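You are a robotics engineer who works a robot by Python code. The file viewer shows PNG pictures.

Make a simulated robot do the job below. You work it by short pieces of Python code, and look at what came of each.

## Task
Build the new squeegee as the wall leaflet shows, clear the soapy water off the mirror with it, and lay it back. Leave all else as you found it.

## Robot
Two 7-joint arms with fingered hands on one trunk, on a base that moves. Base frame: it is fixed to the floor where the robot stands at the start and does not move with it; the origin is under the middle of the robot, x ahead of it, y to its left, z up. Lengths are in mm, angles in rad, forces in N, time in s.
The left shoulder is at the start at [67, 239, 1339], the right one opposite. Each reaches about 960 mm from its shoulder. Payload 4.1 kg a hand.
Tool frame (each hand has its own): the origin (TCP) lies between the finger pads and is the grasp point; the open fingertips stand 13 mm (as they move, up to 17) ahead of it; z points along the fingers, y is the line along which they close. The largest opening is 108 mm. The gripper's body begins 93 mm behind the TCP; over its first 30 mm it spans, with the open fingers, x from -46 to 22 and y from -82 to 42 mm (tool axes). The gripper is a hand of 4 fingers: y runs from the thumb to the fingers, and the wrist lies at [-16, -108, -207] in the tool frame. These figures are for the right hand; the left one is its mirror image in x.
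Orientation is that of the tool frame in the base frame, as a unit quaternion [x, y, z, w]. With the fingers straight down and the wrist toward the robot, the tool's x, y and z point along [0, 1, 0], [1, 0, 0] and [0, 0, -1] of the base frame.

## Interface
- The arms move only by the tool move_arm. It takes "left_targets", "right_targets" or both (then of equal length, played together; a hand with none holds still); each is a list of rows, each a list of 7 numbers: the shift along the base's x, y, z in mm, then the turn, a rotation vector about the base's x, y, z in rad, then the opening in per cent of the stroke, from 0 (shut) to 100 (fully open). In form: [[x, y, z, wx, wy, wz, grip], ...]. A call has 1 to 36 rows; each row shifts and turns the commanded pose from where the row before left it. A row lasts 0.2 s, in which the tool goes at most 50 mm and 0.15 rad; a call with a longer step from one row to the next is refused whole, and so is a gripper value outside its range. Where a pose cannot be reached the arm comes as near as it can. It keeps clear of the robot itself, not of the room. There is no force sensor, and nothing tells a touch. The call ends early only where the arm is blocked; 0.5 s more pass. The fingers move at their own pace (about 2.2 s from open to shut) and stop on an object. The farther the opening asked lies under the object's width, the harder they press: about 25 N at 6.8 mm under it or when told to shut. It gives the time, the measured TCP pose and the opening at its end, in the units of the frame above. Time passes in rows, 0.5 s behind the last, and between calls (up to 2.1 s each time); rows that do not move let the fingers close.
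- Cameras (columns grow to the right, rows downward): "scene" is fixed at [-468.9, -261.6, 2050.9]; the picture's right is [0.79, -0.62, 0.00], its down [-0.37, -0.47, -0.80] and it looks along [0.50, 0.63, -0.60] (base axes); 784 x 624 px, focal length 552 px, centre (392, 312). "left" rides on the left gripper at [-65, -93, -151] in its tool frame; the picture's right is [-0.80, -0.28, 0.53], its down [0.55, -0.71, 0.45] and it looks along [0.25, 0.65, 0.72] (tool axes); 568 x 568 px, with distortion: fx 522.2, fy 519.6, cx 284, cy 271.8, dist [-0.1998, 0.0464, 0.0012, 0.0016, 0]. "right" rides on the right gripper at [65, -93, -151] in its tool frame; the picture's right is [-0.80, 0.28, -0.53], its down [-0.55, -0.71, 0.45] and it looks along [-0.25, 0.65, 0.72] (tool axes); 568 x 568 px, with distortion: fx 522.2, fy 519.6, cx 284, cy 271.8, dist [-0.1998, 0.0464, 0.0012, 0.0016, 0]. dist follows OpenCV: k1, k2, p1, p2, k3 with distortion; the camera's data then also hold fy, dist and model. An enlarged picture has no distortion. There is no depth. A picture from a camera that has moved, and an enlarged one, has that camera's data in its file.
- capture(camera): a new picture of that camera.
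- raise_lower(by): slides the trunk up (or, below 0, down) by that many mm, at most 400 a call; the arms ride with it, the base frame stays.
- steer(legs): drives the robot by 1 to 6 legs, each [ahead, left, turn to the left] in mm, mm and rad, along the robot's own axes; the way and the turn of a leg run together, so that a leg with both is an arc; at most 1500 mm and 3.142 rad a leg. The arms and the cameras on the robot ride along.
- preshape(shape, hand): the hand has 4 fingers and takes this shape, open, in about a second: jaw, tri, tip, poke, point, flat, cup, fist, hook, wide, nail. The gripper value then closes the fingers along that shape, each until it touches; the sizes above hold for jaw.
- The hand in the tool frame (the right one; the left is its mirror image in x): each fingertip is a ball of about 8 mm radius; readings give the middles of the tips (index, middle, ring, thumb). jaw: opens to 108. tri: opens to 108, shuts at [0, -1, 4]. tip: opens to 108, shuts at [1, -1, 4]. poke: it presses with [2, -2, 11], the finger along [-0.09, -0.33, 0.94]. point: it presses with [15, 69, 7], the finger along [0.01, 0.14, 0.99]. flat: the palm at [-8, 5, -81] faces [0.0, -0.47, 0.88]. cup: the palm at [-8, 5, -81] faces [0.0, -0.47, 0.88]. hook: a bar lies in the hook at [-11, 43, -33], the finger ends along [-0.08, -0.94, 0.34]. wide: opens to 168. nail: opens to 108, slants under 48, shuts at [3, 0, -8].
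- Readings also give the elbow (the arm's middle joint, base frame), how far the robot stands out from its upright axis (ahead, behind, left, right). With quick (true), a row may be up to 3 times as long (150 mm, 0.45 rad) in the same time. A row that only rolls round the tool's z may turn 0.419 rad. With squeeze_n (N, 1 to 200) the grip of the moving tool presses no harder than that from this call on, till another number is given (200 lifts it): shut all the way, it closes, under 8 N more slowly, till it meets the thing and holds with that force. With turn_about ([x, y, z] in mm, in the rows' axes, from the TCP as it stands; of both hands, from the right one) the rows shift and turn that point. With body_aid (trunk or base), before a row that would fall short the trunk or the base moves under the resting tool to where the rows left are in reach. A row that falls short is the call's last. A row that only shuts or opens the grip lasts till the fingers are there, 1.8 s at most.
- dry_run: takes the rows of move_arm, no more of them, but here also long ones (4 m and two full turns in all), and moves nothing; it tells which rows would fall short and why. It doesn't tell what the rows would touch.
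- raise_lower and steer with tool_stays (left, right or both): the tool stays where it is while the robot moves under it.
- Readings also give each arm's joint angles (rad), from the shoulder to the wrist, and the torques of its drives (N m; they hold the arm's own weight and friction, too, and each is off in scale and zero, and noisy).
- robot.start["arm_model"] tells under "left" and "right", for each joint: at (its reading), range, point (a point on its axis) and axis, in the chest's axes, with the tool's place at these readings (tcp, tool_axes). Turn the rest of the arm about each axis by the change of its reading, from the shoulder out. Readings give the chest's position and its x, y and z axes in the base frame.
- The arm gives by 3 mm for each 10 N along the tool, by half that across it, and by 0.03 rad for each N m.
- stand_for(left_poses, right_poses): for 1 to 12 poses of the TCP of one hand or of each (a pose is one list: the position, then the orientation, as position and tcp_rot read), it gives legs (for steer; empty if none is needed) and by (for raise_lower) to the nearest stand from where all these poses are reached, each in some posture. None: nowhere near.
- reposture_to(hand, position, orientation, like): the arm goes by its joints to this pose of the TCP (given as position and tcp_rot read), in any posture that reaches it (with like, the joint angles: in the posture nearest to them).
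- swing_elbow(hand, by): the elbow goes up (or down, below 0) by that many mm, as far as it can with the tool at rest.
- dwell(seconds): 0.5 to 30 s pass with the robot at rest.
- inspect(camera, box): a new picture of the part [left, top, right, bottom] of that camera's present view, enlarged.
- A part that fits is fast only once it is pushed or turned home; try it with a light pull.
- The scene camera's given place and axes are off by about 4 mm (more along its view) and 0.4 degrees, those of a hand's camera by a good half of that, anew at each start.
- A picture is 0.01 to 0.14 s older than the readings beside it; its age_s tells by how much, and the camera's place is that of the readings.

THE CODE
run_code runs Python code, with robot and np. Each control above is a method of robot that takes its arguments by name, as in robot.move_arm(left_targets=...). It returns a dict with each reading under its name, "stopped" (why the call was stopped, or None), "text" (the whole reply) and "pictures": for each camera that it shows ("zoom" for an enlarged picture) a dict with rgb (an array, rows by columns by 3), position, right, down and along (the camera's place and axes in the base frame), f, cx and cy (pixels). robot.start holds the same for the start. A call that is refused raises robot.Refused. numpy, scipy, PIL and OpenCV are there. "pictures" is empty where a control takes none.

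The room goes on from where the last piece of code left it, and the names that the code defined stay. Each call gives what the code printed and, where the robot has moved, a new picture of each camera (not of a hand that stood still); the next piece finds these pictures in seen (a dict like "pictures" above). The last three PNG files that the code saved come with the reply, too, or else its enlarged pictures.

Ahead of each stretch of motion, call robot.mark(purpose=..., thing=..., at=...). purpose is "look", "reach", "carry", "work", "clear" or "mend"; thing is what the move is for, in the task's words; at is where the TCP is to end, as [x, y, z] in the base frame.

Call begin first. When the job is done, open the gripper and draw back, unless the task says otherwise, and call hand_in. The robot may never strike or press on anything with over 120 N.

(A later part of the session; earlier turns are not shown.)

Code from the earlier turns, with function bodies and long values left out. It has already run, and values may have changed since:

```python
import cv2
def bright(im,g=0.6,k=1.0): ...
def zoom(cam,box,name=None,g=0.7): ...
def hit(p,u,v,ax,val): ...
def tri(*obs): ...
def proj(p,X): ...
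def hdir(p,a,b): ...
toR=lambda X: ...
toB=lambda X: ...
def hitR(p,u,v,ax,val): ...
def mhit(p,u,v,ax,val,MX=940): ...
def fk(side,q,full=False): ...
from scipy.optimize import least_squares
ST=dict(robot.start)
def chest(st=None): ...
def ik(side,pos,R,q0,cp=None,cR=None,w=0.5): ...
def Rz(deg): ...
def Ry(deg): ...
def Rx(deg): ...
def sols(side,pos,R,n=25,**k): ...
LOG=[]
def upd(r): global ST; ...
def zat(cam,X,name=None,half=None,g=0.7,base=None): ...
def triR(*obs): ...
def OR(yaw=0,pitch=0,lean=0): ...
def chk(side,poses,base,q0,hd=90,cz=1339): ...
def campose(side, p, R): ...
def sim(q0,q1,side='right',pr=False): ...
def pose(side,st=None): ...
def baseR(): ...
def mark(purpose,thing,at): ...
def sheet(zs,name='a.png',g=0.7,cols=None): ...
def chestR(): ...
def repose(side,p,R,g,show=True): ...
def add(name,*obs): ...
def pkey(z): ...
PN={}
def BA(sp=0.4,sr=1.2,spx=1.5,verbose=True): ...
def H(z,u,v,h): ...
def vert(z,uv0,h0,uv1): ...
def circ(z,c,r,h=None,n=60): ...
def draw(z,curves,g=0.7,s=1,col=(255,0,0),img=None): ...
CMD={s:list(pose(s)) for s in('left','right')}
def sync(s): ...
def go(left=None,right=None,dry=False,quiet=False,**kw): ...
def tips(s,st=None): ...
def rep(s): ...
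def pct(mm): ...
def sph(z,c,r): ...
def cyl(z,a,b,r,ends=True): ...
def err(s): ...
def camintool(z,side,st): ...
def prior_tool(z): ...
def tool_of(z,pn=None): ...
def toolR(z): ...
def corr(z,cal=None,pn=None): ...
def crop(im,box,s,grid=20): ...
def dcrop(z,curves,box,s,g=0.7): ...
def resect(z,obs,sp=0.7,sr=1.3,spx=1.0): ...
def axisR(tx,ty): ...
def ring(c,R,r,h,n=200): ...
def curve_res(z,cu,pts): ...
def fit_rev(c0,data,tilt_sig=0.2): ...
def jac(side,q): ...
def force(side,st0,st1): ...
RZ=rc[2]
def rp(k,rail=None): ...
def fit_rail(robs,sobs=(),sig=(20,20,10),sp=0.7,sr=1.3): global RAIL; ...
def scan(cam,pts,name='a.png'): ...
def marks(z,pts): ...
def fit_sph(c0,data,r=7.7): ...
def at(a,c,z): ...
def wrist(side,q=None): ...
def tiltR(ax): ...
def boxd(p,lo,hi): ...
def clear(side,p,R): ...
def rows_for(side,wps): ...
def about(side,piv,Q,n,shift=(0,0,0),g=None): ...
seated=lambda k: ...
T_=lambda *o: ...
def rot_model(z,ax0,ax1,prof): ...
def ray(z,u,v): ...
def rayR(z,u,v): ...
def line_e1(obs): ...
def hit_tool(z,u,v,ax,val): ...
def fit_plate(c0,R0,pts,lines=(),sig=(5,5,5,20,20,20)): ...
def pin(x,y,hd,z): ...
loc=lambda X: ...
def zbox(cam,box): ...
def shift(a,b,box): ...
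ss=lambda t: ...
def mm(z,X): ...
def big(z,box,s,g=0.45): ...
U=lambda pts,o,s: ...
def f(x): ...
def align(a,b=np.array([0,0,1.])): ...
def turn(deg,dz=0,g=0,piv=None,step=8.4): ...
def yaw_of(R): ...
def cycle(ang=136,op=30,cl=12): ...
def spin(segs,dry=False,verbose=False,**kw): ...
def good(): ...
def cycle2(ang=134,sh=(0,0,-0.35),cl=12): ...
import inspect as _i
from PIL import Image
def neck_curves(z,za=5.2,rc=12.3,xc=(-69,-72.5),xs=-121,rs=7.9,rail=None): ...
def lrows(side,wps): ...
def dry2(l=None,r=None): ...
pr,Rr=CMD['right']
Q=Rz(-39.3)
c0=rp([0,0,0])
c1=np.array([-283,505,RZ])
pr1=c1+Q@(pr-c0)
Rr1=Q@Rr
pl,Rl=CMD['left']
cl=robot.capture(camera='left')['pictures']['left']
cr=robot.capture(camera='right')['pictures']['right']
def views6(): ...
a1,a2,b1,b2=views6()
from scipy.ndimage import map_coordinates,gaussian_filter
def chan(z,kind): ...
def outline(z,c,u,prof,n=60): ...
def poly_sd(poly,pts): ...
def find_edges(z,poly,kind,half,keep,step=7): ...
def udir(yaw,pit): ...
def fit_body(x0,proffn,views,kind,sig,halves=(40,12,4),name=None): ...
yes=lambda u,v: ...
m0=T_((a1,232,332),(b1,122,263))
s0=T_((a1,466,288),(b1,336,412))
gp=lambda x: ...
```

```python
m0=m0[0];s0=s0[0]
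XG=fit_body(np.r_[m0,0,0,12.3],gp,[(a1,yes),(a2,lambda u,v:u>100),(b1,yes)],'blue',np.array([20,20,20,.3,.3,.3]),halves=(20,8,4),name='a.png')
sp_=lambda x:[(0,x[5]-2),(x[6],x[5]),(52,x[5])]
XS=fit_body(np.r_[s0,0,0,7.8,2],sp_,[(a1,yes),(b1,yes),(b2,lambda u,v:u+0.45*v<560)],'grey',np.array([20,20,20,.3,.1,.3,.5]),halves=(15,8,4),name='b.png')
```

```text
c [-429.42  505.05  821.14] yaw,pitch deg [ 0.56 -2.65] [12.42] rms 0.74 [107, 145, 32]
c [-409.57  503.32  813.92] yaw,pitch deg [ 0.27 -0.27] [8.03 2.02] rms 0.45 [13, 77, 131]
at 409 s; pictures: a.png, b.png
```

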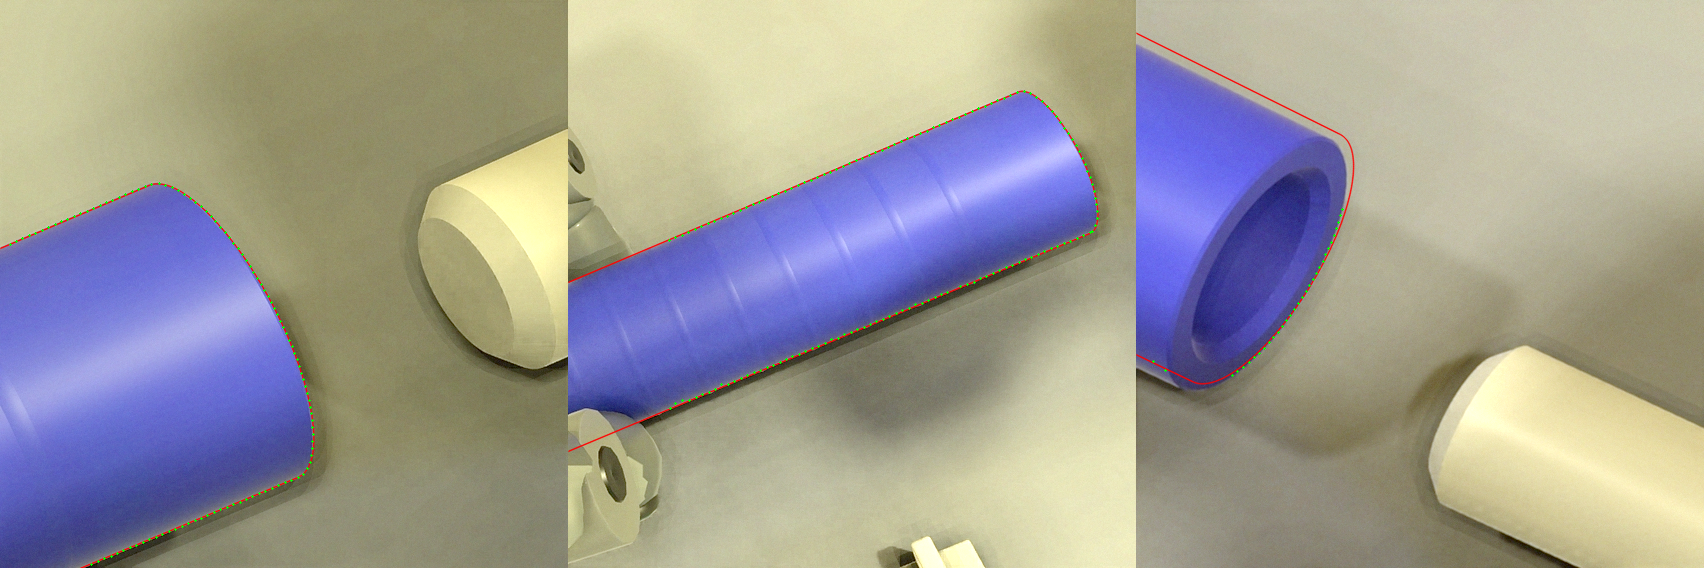

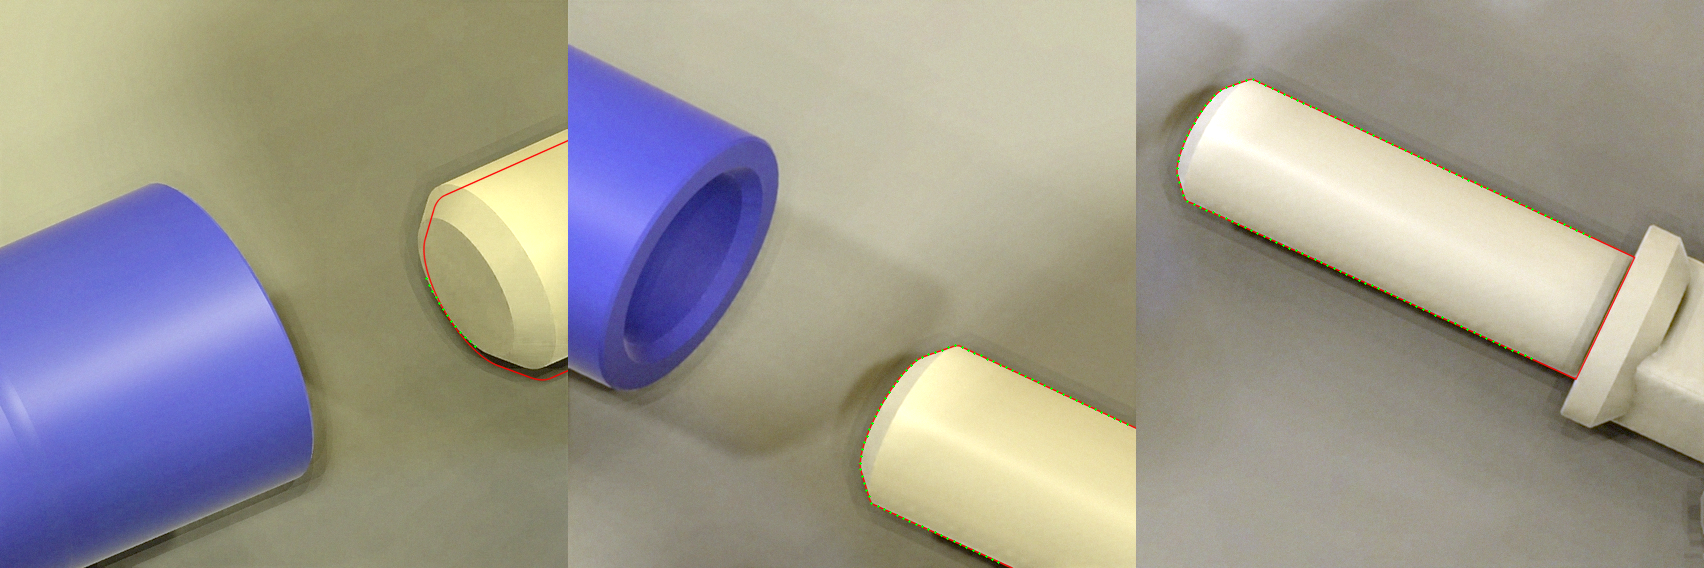

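```python
def fit6(XG0,XS0,show=True,halves=(14,7,4)):
    global a1,a2,b1,b2
    k=pkey(a1);PN.pop(k,None)
    # the left camera's small offset against the right one, from the grip seen in both
    gl=fit_body(XG0,gp,[(a1,yes),(a2,lambda u,v:u>100)],'blue',np.array([20,20,20,.3,.3,1e-3]),halves=halves)
    gr=fit_body(gl,gp,[(b1,yes)],'blue',np.array([20,20,20,1e-4,1e-4,1e-3]),halves=halves)
    return gl,gr
XG[5]=12.4;gl,gr=fit6(XG,XS)
print(gr[:3]-gl[:3])
sr=fit_body(np.r_[XS[:5],8,2],sp_,[(b1,yes),(b2,lambda u,v:u+0.45*v<560)],'grey',np.array([20,20,20,.3,.1,1e-3,.5]),halves=(15,8,4))
sl=fit_body(sr,sp_,[(a1,yes)],'grey',np.array([20,20,20,1e-4,1e-4,1e-3,1e-3]),halves=(18,8,4))
print(sr[:3]-sl[:3])
```

```text
c [-429.49  504.86  821.42] yaw,pitch deg [ 0.46 -2.51] [12.4] rms 0.55 [108, 145]
c [-429.24  503.83  821.37] yaw,pitch deg [ 0.46 -2.51] [12.4] rms 0.75 [85]
[ 0.25 -1.03 -0.05]
c [-409.36  502.94  814.55] yaw,pitch deg [ 0.28 -0.28] [8.   2.01] rms 0.12 [78, 131]
c [-409.53  504.24  814.19] yaw,pitch deg [ 0.28 -0.28] [8.   2.01] rms 0.1 [60]
[ 0.17 -1.3   0.36]
at 409 s; pictures: none, as the robot has not moved
```

```python
mark('work','blue grip onto the spigot',[-500,504,819])
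pl,Rl=CMD['left'];pr,Rr=CMD['right']
mouth=gl[:3]+(pl-toolR(a1)[0])
r=go(left=about('left',mouth,Ry(-2.2),3,shift=(12.5,-0.75,-3.0)),right=[(pr+[0,0,4],Rr,None,3)])
a1,a2,b1,b2=views6()
g0=gl.copy();g0[:3]+=[12.5,-.75,-3];g0[4]+=np.radians(2.2);s0_=sr.copy();s0_[2]+=4
def meas6(g0,s0_):
    gl,gr=fit6(g0,s0_,halves=(20,8,4))
    sr=fit_body(s0_,sp_,[(b1,yes),(b2,lambda u,v:u+0.45*v<560)],'grey',np.array([20,20,20,.3,.1,1e-3,1e-3]),halves=(20,8,4))
    s1=sr.copy();s1[:3]+=gl[:3]-gr[:3]
    sl=fit_body(s1,sp_,[(a1,yes)],'grey',np.array([20,20,20,1e-4,1e-4,1e-3,1e-3]),halves=(14,8,4))
    print('left sees',sl[:3]-gl[:3],'right sees',sr[:3]-gr[:3]);return gl,gr,sl,sr
gl,gr,sl,sr=meas6(g0,s0_)
sheet([a1,b1],'a.png')
```

```text
left t 410.2 tcp [-501.11  504.    817.5 ] err [-0.53 -0.25 -1.25] rot err mrad [-1.16 -8.08  8.  ] gap 21.0 
   q [ 0.37  0.83 -1.02  1.73  0.07 -0.69  1.44] tau [12.44  8.58  8.94  6.1  -1.94  0.92  0.13] elbow [-788.  125. 1092.]
right t 410.2 tcp [-329.86  503.79  820.6 ] err [-1.62 -0.75 -0.25] rot err mrad [ 1.83 -3.67  4.48] gap 14.8 
   q [ 0.43  0.18 -0.93  1.52 -0.06 -1.07  1.2 ] tau [16.24 -1.49  4.42  9.18 -1.64  0.84  0.03] elbow [-22. 148. 998.]
["left joints allow a turn about the tool's z of: [5.76, -2.269]", "right joints allow a turn about the tool's z of: [0.698, -1.222]"]
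c [-416.46  503.44  817.12] yaw,pitch deg [-0.77  0.  ] [12.4] rms 0.87 [105, 146]
c [-416.53  503.01  818.13] yaw,pitch deg [-0.77  0.  ] [12.4] rms 0.62 [121]
c [-408.91  502.74  823.49] yaw,pitch deg [ 0.28 -3.42] [8.   2.01] rms 0.12 [84, 133]
c [-408.76  503.13  822.67] yaw,pitch deg [ 0.28 -3.42] [8.   2.01] rms 0.1 [101]
left sees [ 7.7  -0.31  5.55] right sees [ 7.63 -0.26  5.36]
at 410 s; pictures: scene, right, left, a.png
```

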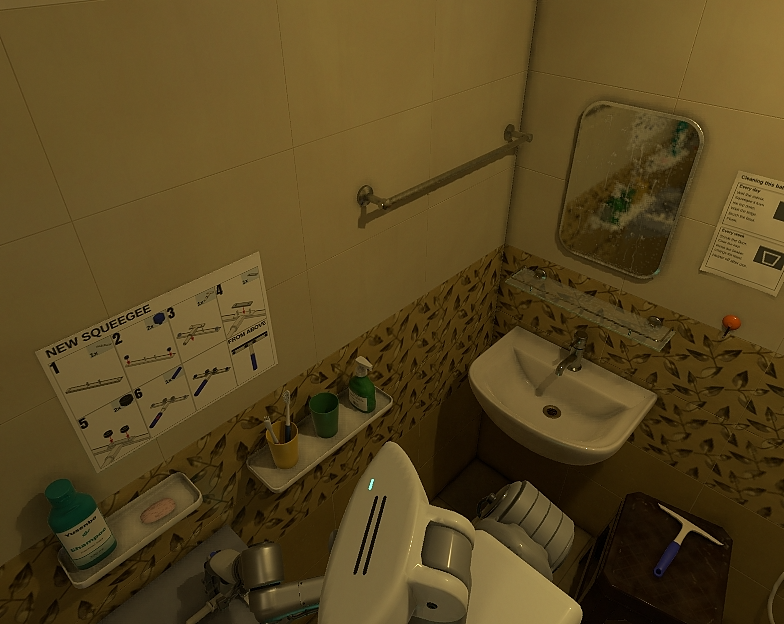

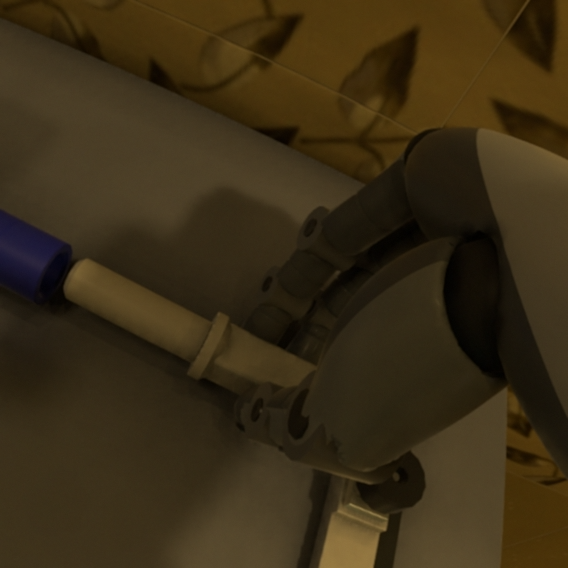

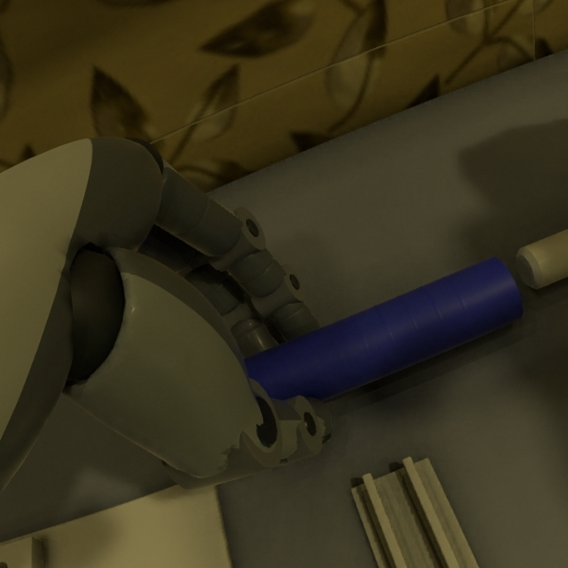

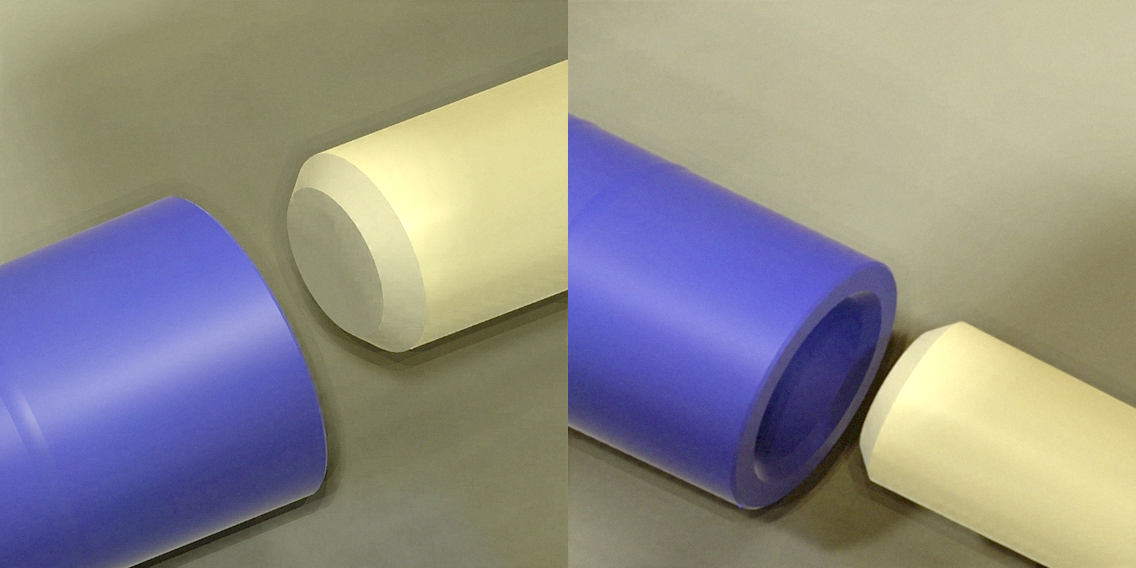

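```python
pl,Rl=CMD['left']
mouth=gl[:3]+(pl-toolR(a1)[0])
sh=np.array([5.5,-0.3,5.65])
r=go(left=about('left',mouth,Rz(0.4)@Ry(2.9),3,shift=sh))
a1,a2,b1,b2=views6()
g0=gl.copy();g0[:3]+=sh;g0[4]-=np.radians(2.9)
gl,gr,sl,sr=meas6(g0,sr)
sheet([a1,b1],'a.png')
```

```text
left t 411.3 tcp [-497.07  502.59  828.6 ] err [-2.13 -0.76 -0.1 ] rot err mrad [ 2.89 -4.63  5.41] gap 21.0 
   q [ 0.39  0.83 -1.04  1.78  0.07 -0.79  1.44] tau [13.73  9.08  8.94  6.21 -1.8   0.79  0.12] elbow [-784.  132. 1092.]
["left joints allow a turn about the tool's z of: [5.934, -2.094]"]
c [-412.12  502.52  824.66] yaw,pitch deg [-0.27 -3.44] [12.4] rms 0.42 [106, 146]
c [-411.64  502.    824.66] yaw,pitch deg [-0.27 -3.44] [12.4] rms 0.66 [111]
c [-408.97  503.15  824.35] yaw,pitch deg [ 0.45 -3.82] [8.   2.01] rms 0.14 [85, 133]
c [-410.05  503.79  824.07] yaw,pitch deg [ 0.45 -3.82] [8.   2.01] rms 0.22 [90]
left sees [ 2.08  1.27 -0.6 ] right sees [ 2.66  1.15 -0.31]
at 411 s; pictures: scene, left, a.png
```

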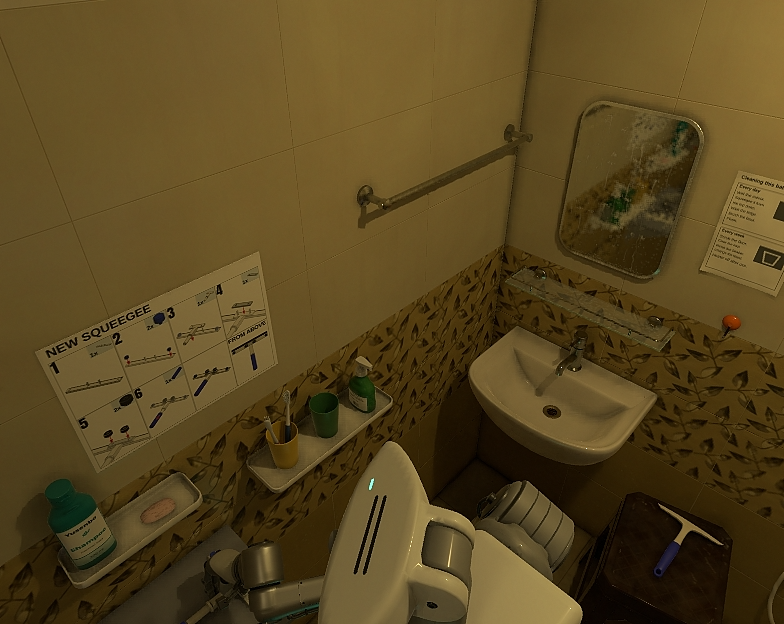

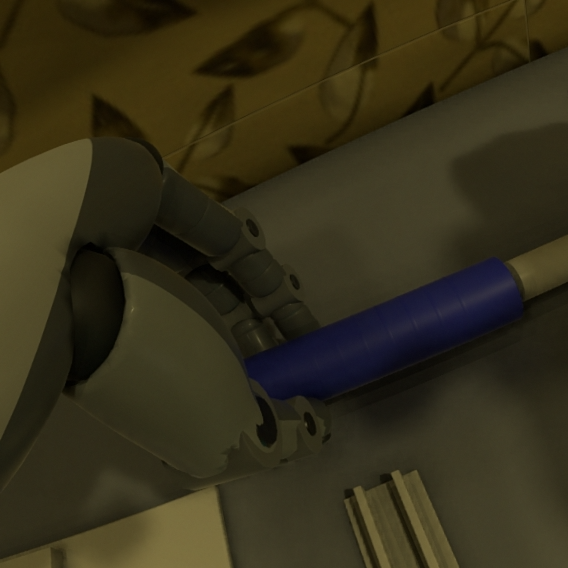

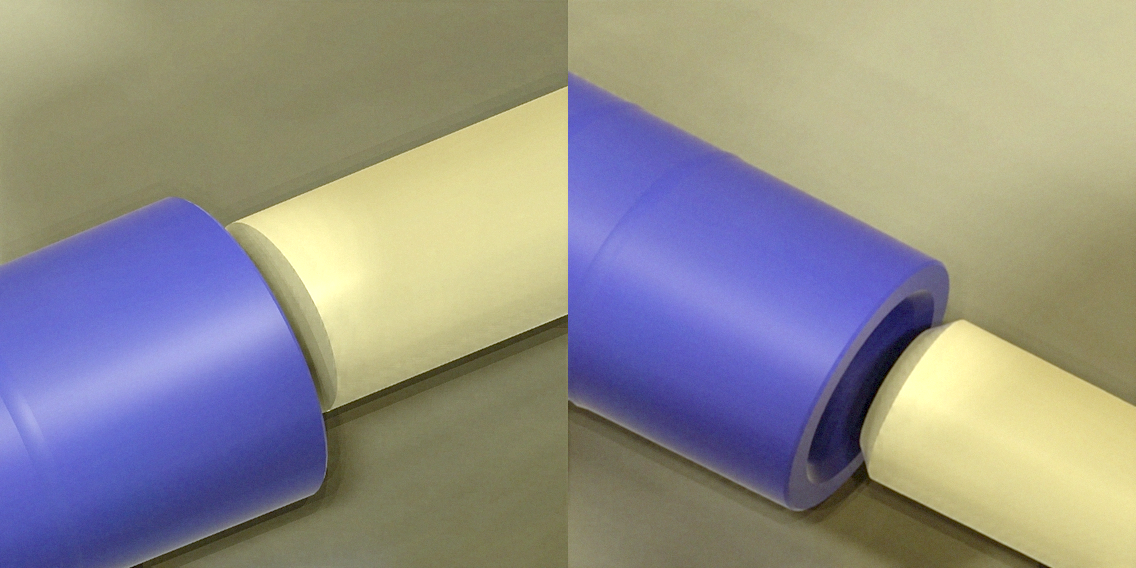

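```python
pl,Rl=CMD['left'];u6=udir(np.radians(0.2),np.radians(-3.6))
st0=dict(ST)
p1=pl+[2,1.2,-0.4]
r=go(left=[(p1,Rl,None,1),(p1+u6*20,Rl,None,5)])
rep('right');print(ST['left_fingertips'],ST['right_fingertips']);print('F left',force('left',st0,ST),'F right',force('right',st0,ST))
a1,a2,b1,b2=views6();sheet([a2,b2],'a.png')
```

```text
left t 413.0 tcp [-475.88  503.67  827.7 ] err [-2.9  -0.95  0.65] rot err mrad [ 0.67 -4.55  7.17] gap 21.0 
   q [ 0.41  0.79 -1.06  1.77  0.05 -0.82  1.46] tau [13.06  8.72  9.32  6.23 -1.86  0.81  0.14] elbow [-771.  141. 1087.]
["left joints allow a turn about the tool's z of: [5.934, -1.047]"]
right t 413.0 tcp [-329.93  504.    821.1 ] err [-1.69 -0.54  0.25] rot err mrad [ 1.83 -3.67  4.48] gap 14.8 
   q [ 0.43  0.18 -0.93  1.52 -0.06 -1.07  1.19] tau [16.63 -2.33  4.38  8.87 -1.77  0.76  0.04] elbow [ -21.  147. 1000.]
[[-10.3, 16.8, 4.1], [9.1, 17.4, 2.9], [27.3, -5.3, -70.7], [1.1, -17.9, 2.8]] [[10.4, 13.2, 3.3], [-10.1, 12.8, 3.7], [-27.2, -5.1, -71.3], [-0.5, -15.8, 1.7]]
F left [-0.14 -0.28 -0.02] F right [-0.24  0.53 -0.6 ]
at 413 s; pictures: scene, left, a.png
```

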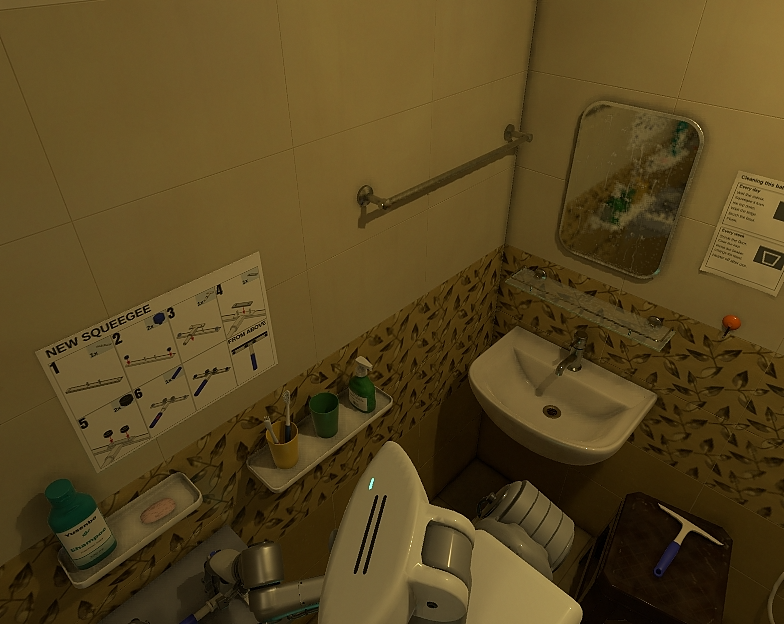

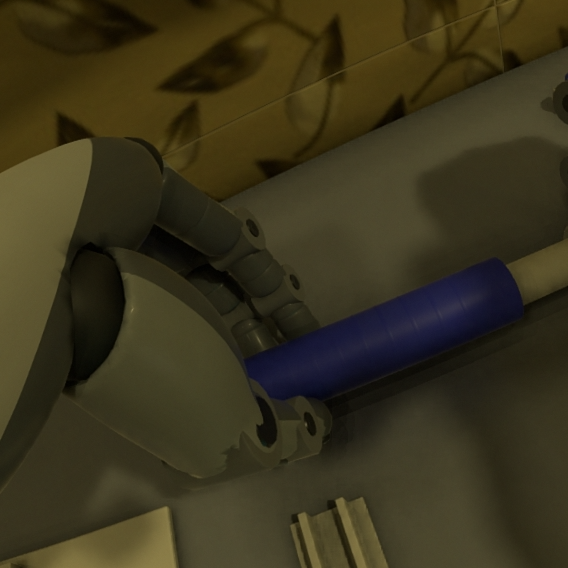

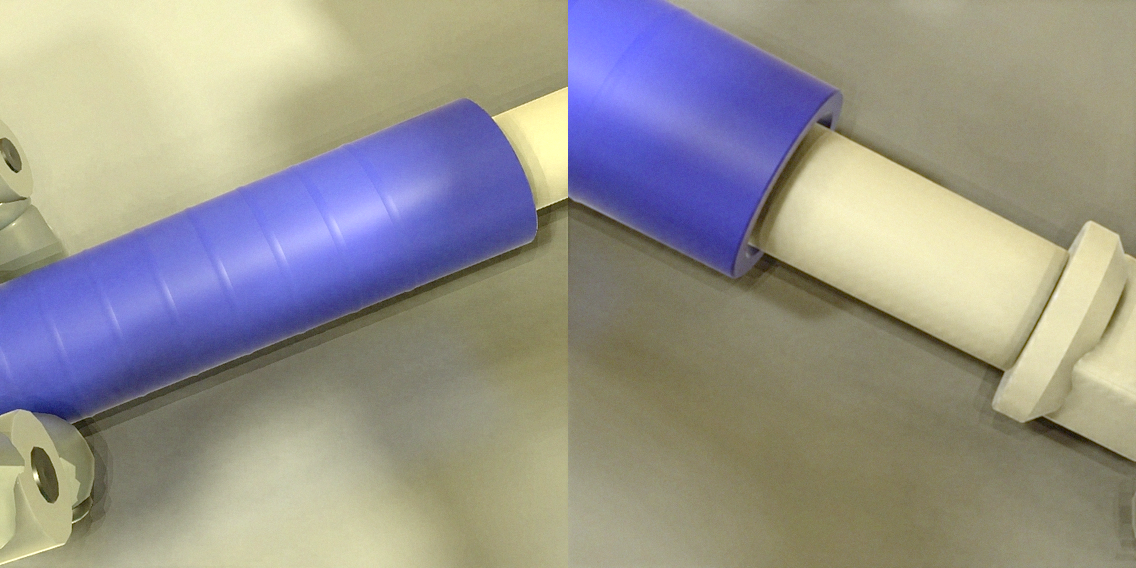

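```python
pl,Rl=CMD['left']
r=go(left=[(pl+u6*24,Rl,None,4),(pl+u6*39,Rl,None,5)])
rep('right');print(ST['left_fingertips'],ST['right_fingertips']);print('F left',force('left',st0,ST),'F right',force('right',st0,ST))
a2=zbox('left',[290,215,568,455]);b2=zbox('right',[150,280,290,420]);sheet([a2,b2],'a.png')
```

```text
left t 415.3 tcp [-438.39  503.53  823.8 ] err [-4.33 -1.23 -0.8 ] rot err mrad [-1.33  1.4  11.22] gap 21.3 
   q [ 0.43  0.7  -1.07  1.75  0.02 -0.89  1.46] tau [13.75  3.34  7.19  9.5  -1.53  2.81  0.49] elbow [-744.  149. 1068.]
["left joints allow a turn about the tool's z of: [5.934, -0.698]"]
right t 415.3 tcp [-325.89  503.3   819.5 ] err [ 2.35 -1.24 -1.35] rot err mrad [ 1.49 -7.87  4.3 ] gap 14.7 
   q [ 0.43  0.18 -0.93  1.52 -0.06 -1.08  1.19] tau [17.89 -6.15  2.87 11.13 -1.11  2.29  0.26] elbow [ -21.  148. 1001.]
[[-10.3, 16.8, 4.1], [9.1, 17.4, 2.9], [27.3, -5.3, -70.7], [1.1, -17.9, 2.8]] [[9.3, 11.6, 3.3], [-11.2, 11.9, 2.3], [-27.2, -5.1, -71.3], [-0.5, -15.8, 1.7]]
F left [-9.32 -0.31  0.76] F right [ 6.92 -0.31 -0.35]
at 415 s; pictures: scene, right, left, a.png
```

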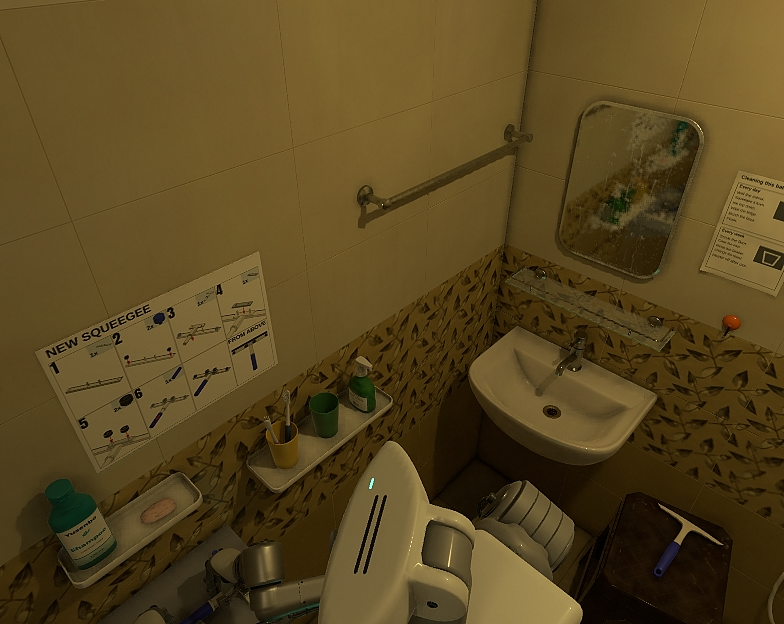

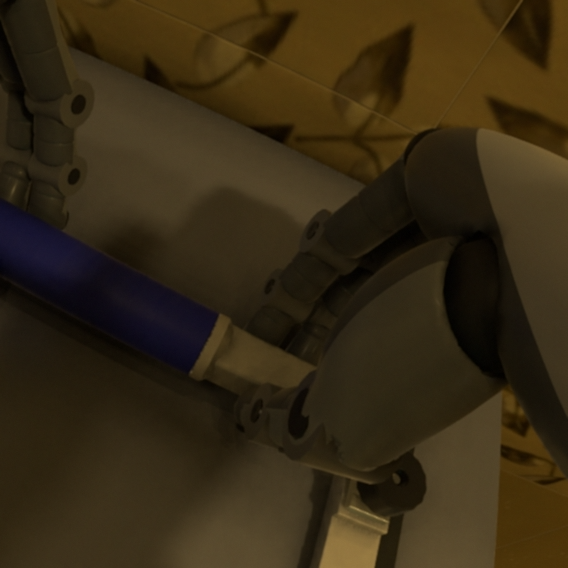

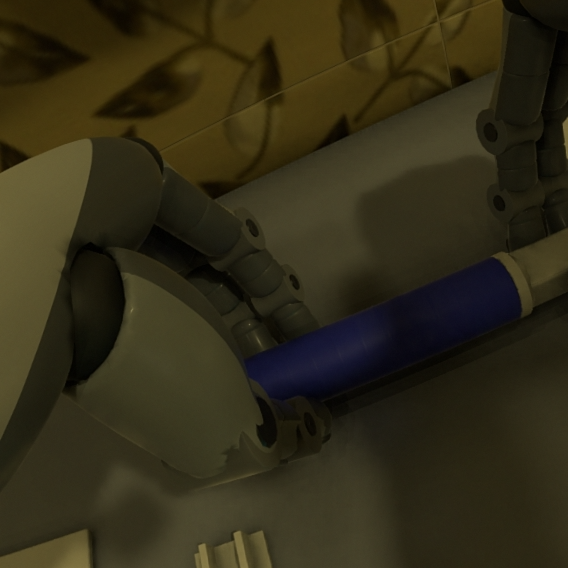

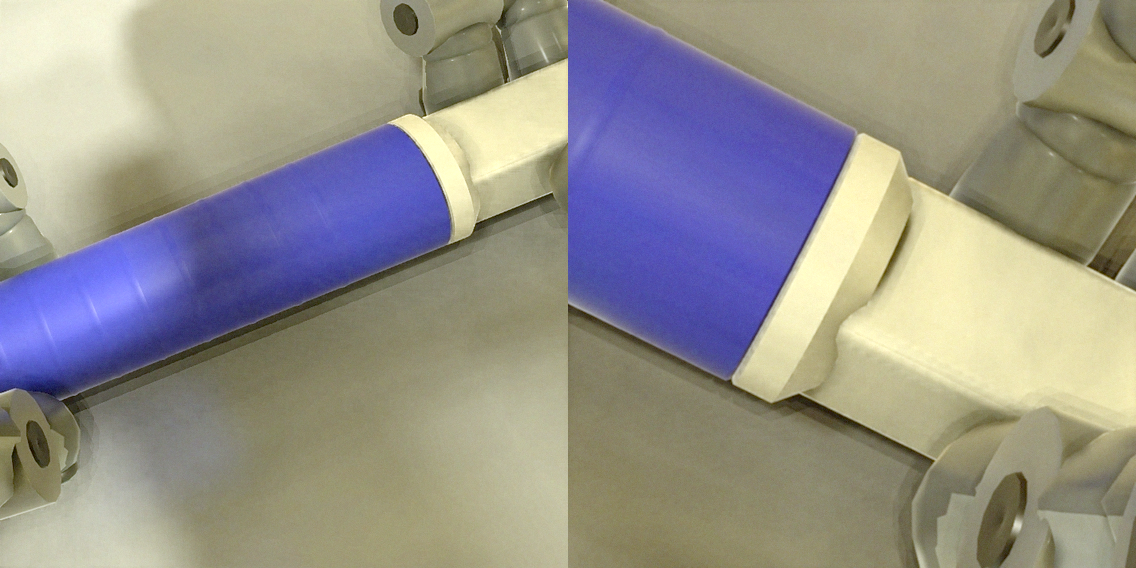

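```python
pl,Rl=CMD['left']
r=go(left=[(pl-u6*9.5,Rl,None,3)])
rep('right');print('F left',force('left',st0,ST),'F right',force('right',st0,ST))
b3=zbox('right',[150,280,290,420]);sheet([b2,b3],'a.png')
```

```text
left t 416.4 tcp [-444.16  503.48  825.3 ] err [-0.62 -1.25  0.1 ] rot err mrad [ 0.52 -6.53  7.06] gap 21.3 
   q [ 0.42  0.72 -1.07  1.76  0.03 -0.87  1.45] tau [12.47  9.    9.41  5.5  -2.27 -0.28 -0.07] elbow [-753.  149. 1072.]
["left joints allow a turn about the tool's z of: [5.934, -0.698]"]
right t 416.4 tcp [-330.5   503.58  821.  ] err [-2.26 -0.96  0.15] rot err mrad [ 2.31 -3.78  8.44] gap 14.7 
   q [ 0.43  0.18 -0.93  1.51 -0.06 -1.07  1.2 ] tau [16.43 -0.39  5.14  7.8  -2.07  0.11 -0.07] elbow [-22. 147. 999.]
F left [ 4.35  1.79 -1.98] F right [-3.38  0.4  -0.45]
at 416 s; pictures: scene, right, left, a.png
```

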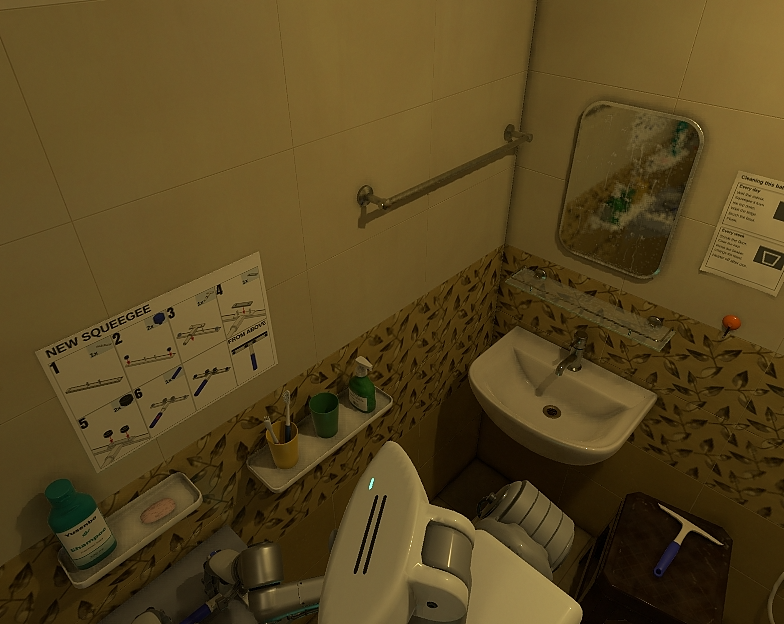

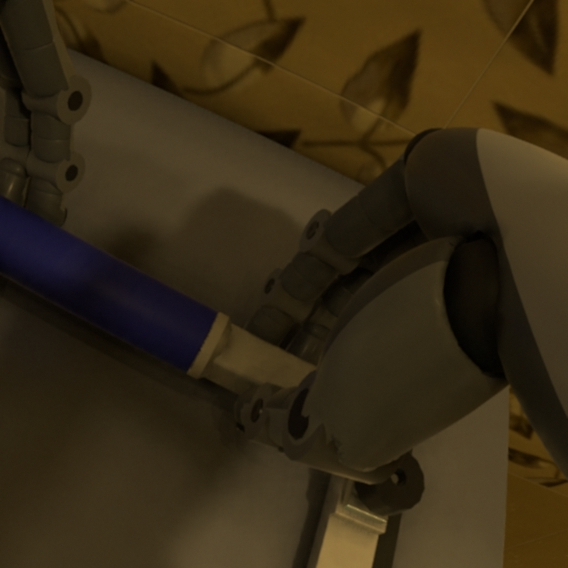

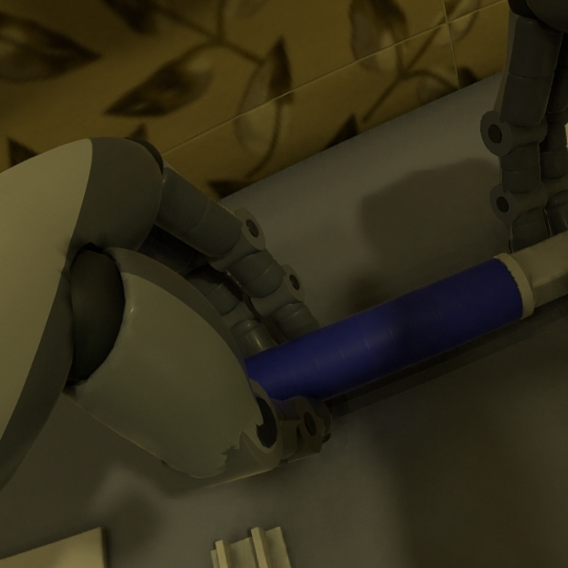

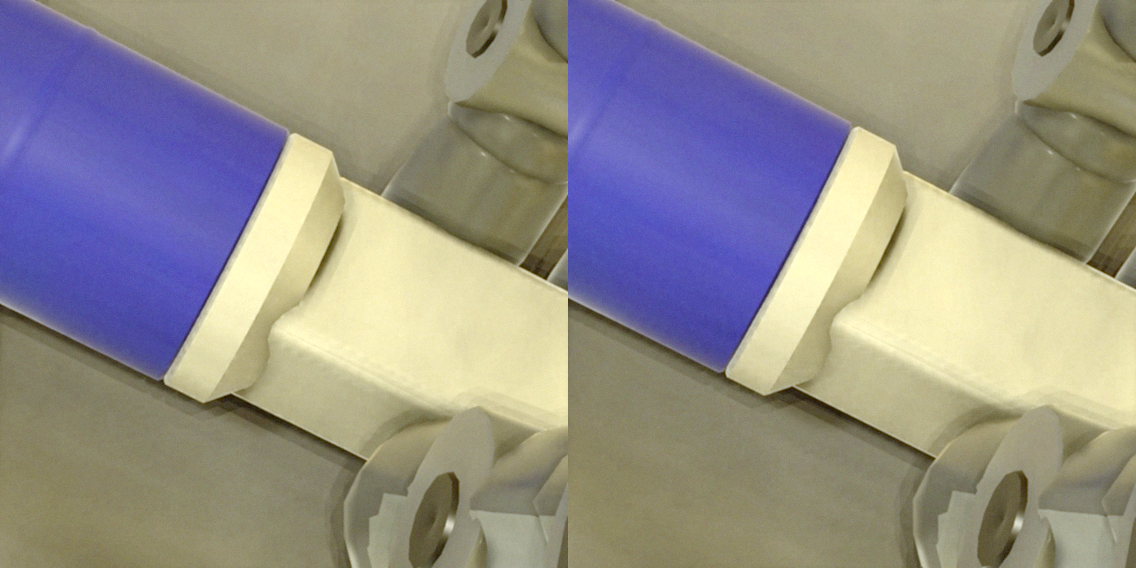

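```python
zl=zbox('scene',[25,245,305,468]);zm=zbox('scene',[520,90,750,290]);zn=zbox('scene',[655,160,784,300])
Image.fromarray(bright(zl['rgb'],0.6)).save('a.png');Image.fromarray(bright(zm['rgb'],0.6)).save('b.png');Image.fromarray(bright(zn['rgb'],0.6)).save('c.png')
```

```text
at 416 s; pictures: a.png, b.png, c.png
```

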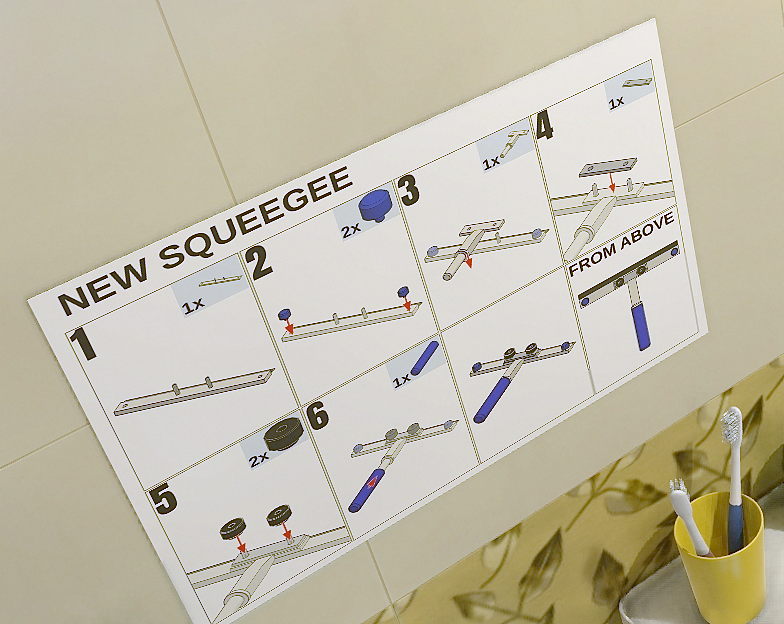

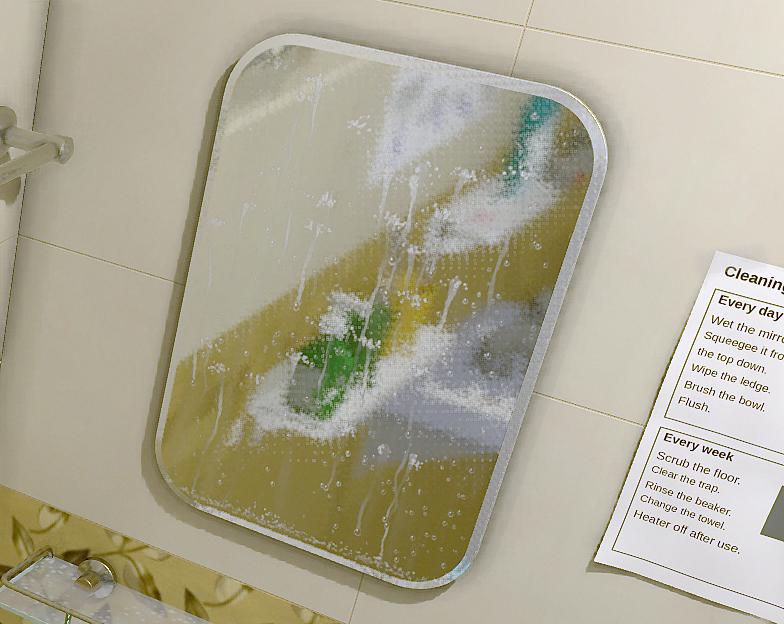

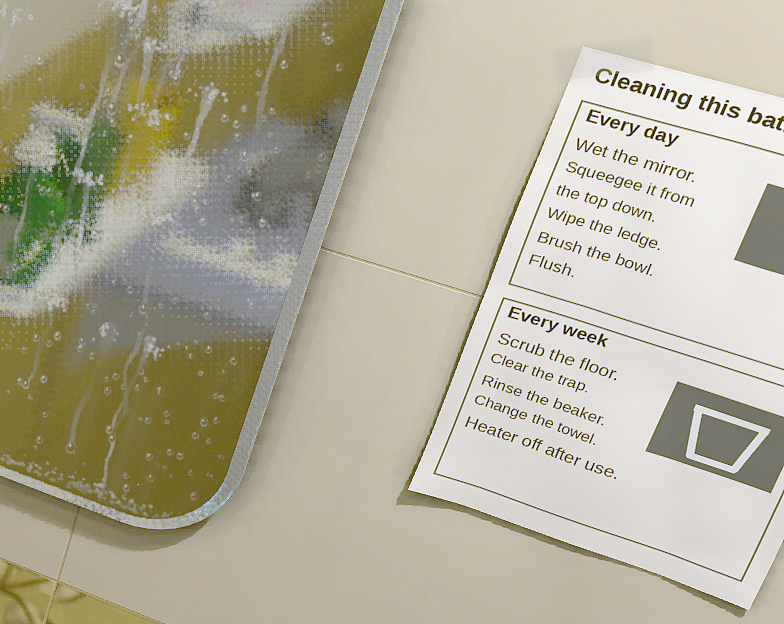

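```python
q1=zbox('scene',[560,92,690,195]);q2=zbox('scene',[600,92,730,195]);q3=zbox('scene',[545,190,675,293])
Image.fromarray(bright(q2['rgb'],0.6)).save('a.png');Image.fromarray(bright(q3['rgb'],0.6)).save('b.png')
S=robot.start['pictures']
sheet([S['left'],S['right']],'c.png',g=0.6)
```

```text
at 416 s; pictures: a.png, b.png, c.png
```

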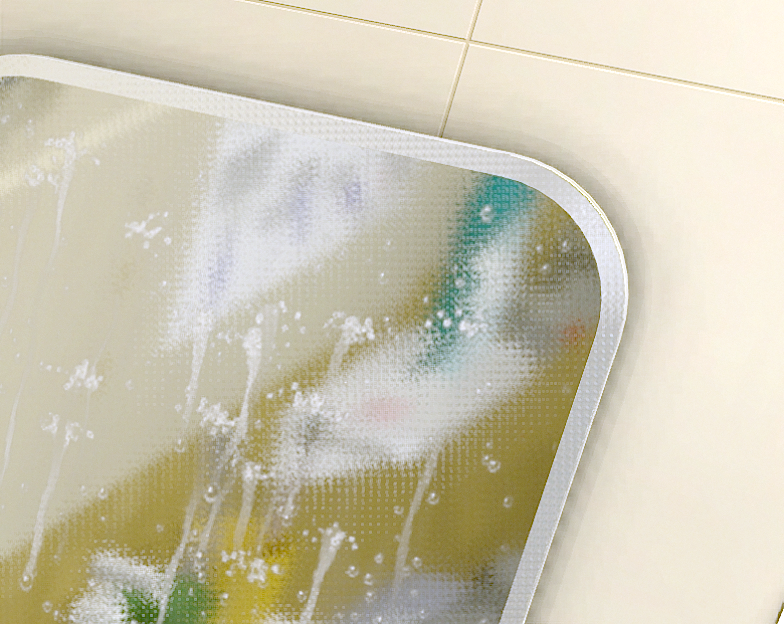

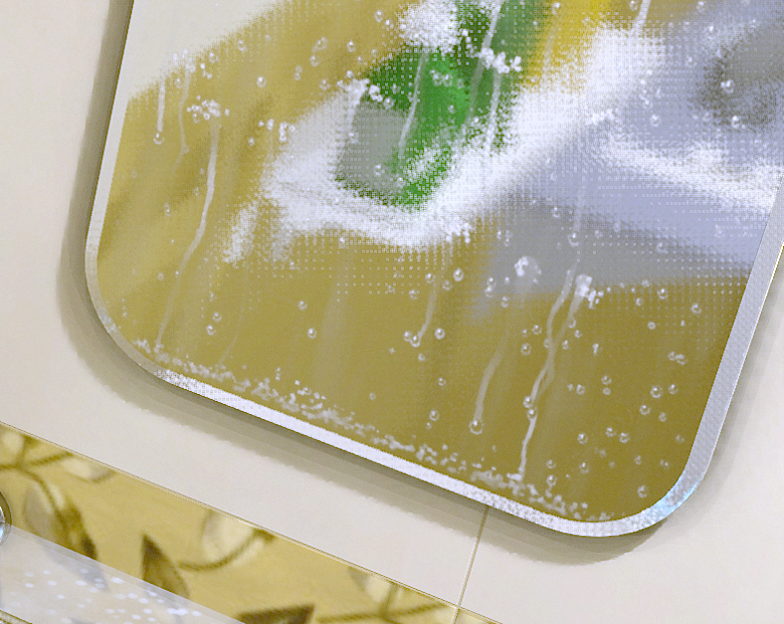

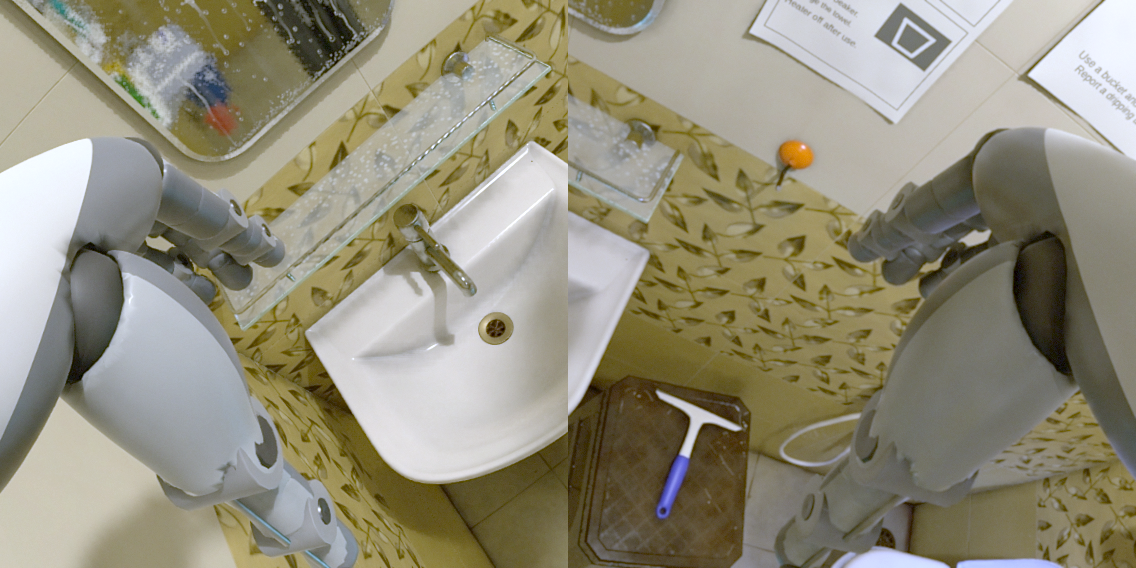

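```python
S0=dict(robot.start['pictures']['scene']);S0['cam']='scene';S0['st']=dict(robot.start)
SL=dict(robot.start['pictures']['left']);SL['cam']='left';SL['st']=dict(robot.start)
print('cam',toR(corr(S0)['position']))
for uv in[(517,293),(600,300),(683,325),(600,330)]:
    o,d=rayR(corr(S0),*uv);print(uv,[(o+d*(x-o[0])/d[0]).round() for x in(0,60,120)])
hm=lambda z,u,v,e=940:hitR(corr(z),u,v,0,e).round(1)
for n,uv in dict(topL=(320,50),topR=(520,88),leftT=(220,130),leftB=(163,440),rightT=(590,190),rightB=(478,520),botL=(225,515),botR=(400,578)).items(): print(n,hm(zm,*uv))
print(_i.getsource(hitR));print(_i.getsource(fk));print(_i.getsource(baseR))
for i,l in enumerate(LOG[:6]): print(l['clock'],l['robot x, y, heading'],l['stands out'])
```

```text
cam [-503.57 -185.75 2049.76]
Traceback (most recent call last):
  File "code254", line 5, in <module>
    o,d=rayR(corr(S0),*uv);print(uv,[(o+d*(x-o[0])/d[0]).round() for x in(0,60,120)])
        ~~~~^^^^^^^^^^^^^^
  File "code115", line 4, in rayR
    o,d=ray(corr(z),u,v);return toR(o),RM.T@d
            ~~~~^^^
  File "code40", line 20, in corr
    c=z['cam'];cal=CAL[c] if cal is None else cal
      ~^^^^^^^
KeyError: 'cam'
at 416 s; pictures: none, as the robot has not moved
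```

```python
for uv in[(517,293),(600,300),(683,325),(600,330)]:
    o,d=rayR(S0,*uv);print(uv,[(o+d*(x-o[0])/d[0]).round() for x in(0,60,120)])
def hm(z,u,v,e=940):
    o,d=rayR(z,u,v);return (o+d*(e-o[0])/d[0]).round(1)
for n,uv in dict(topL=(320,50),topR=(520,88),leftT=(220,130),leftB=(163,440),rightT=(590,190),rightB=(478,520),botL=(225,515),botR=(400,578)).items(): print(n,hm(zm,*uv))
for i,l in enumerate(LOG[:6]): print(l['clock'],l['robot x, y, heading'],l['stands out'])
print(robot.start['stands out'])
zsf=zbox('scene',[495,250,690,405]);Image.fromarray(bright(zsf['rgb'],0.6)).save('a.png')
Image.fromarray(big(SL,(200,20,568,350),2.4,0.6)).save('b.png')
```

```text
(517, 293) [array([   0.,   81., 1668.]), array([  60.,  113., 1623.]), array([ 120.,  145., 1577.])]
(600, 300) [array([   0.,  -18., 1705.]), array([  60.,    3., 1664.]), array([ 120.,   23., 1623.])]
(683, 325) [array([   0., -102., 1716.]), array([  60.,  -92., 1676.]), array([ 120.,  -82., 1636.])]
(600, 330) [array([   0.,  -26., 1669.]), array([  60.,   -7., 1623.]), array([ 120.,   12., 1578.])]
topL [ 940.   396.3 1624.7]
topR [ 940.   234.9 1627.8]
leftT [ 940.   468.2 1542.4]
leftB [ 940.   463.3 1239.7]
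rightT [ 940.   163.1 1565.4]
rightB [ 940.   164.2 1270.7]
botL [ 940.   385.6 1186.2]
botR [ 940.   212.1 1189.6]
2.9 [-419.8, -170.0, 0.004] [645.0, 289.0, 697.0, 351.0]
5.9 [-419.7, -170.0, 0.004] [642.0, 289.0, 543.0, 353.0]
10.3 [-426.4, -173.0, 1.702] [642.0, 289.0, 543.0, 352.0]
12.3 [-277.3, -144.9, 1.702] [642.0, 289.0, 542.0, 354.0]
16.6 [-277.6, -145.0, 1.702] [584.0, 289.0, 541.0, 627.0]
17.5 [-277.6, -145.0, 1.702] [584.0, 289.0, 541.0, 627.0]
[642.0, 289.0, 696.0, 353.0]
at 416 s; pictures: a.png, b.png
```

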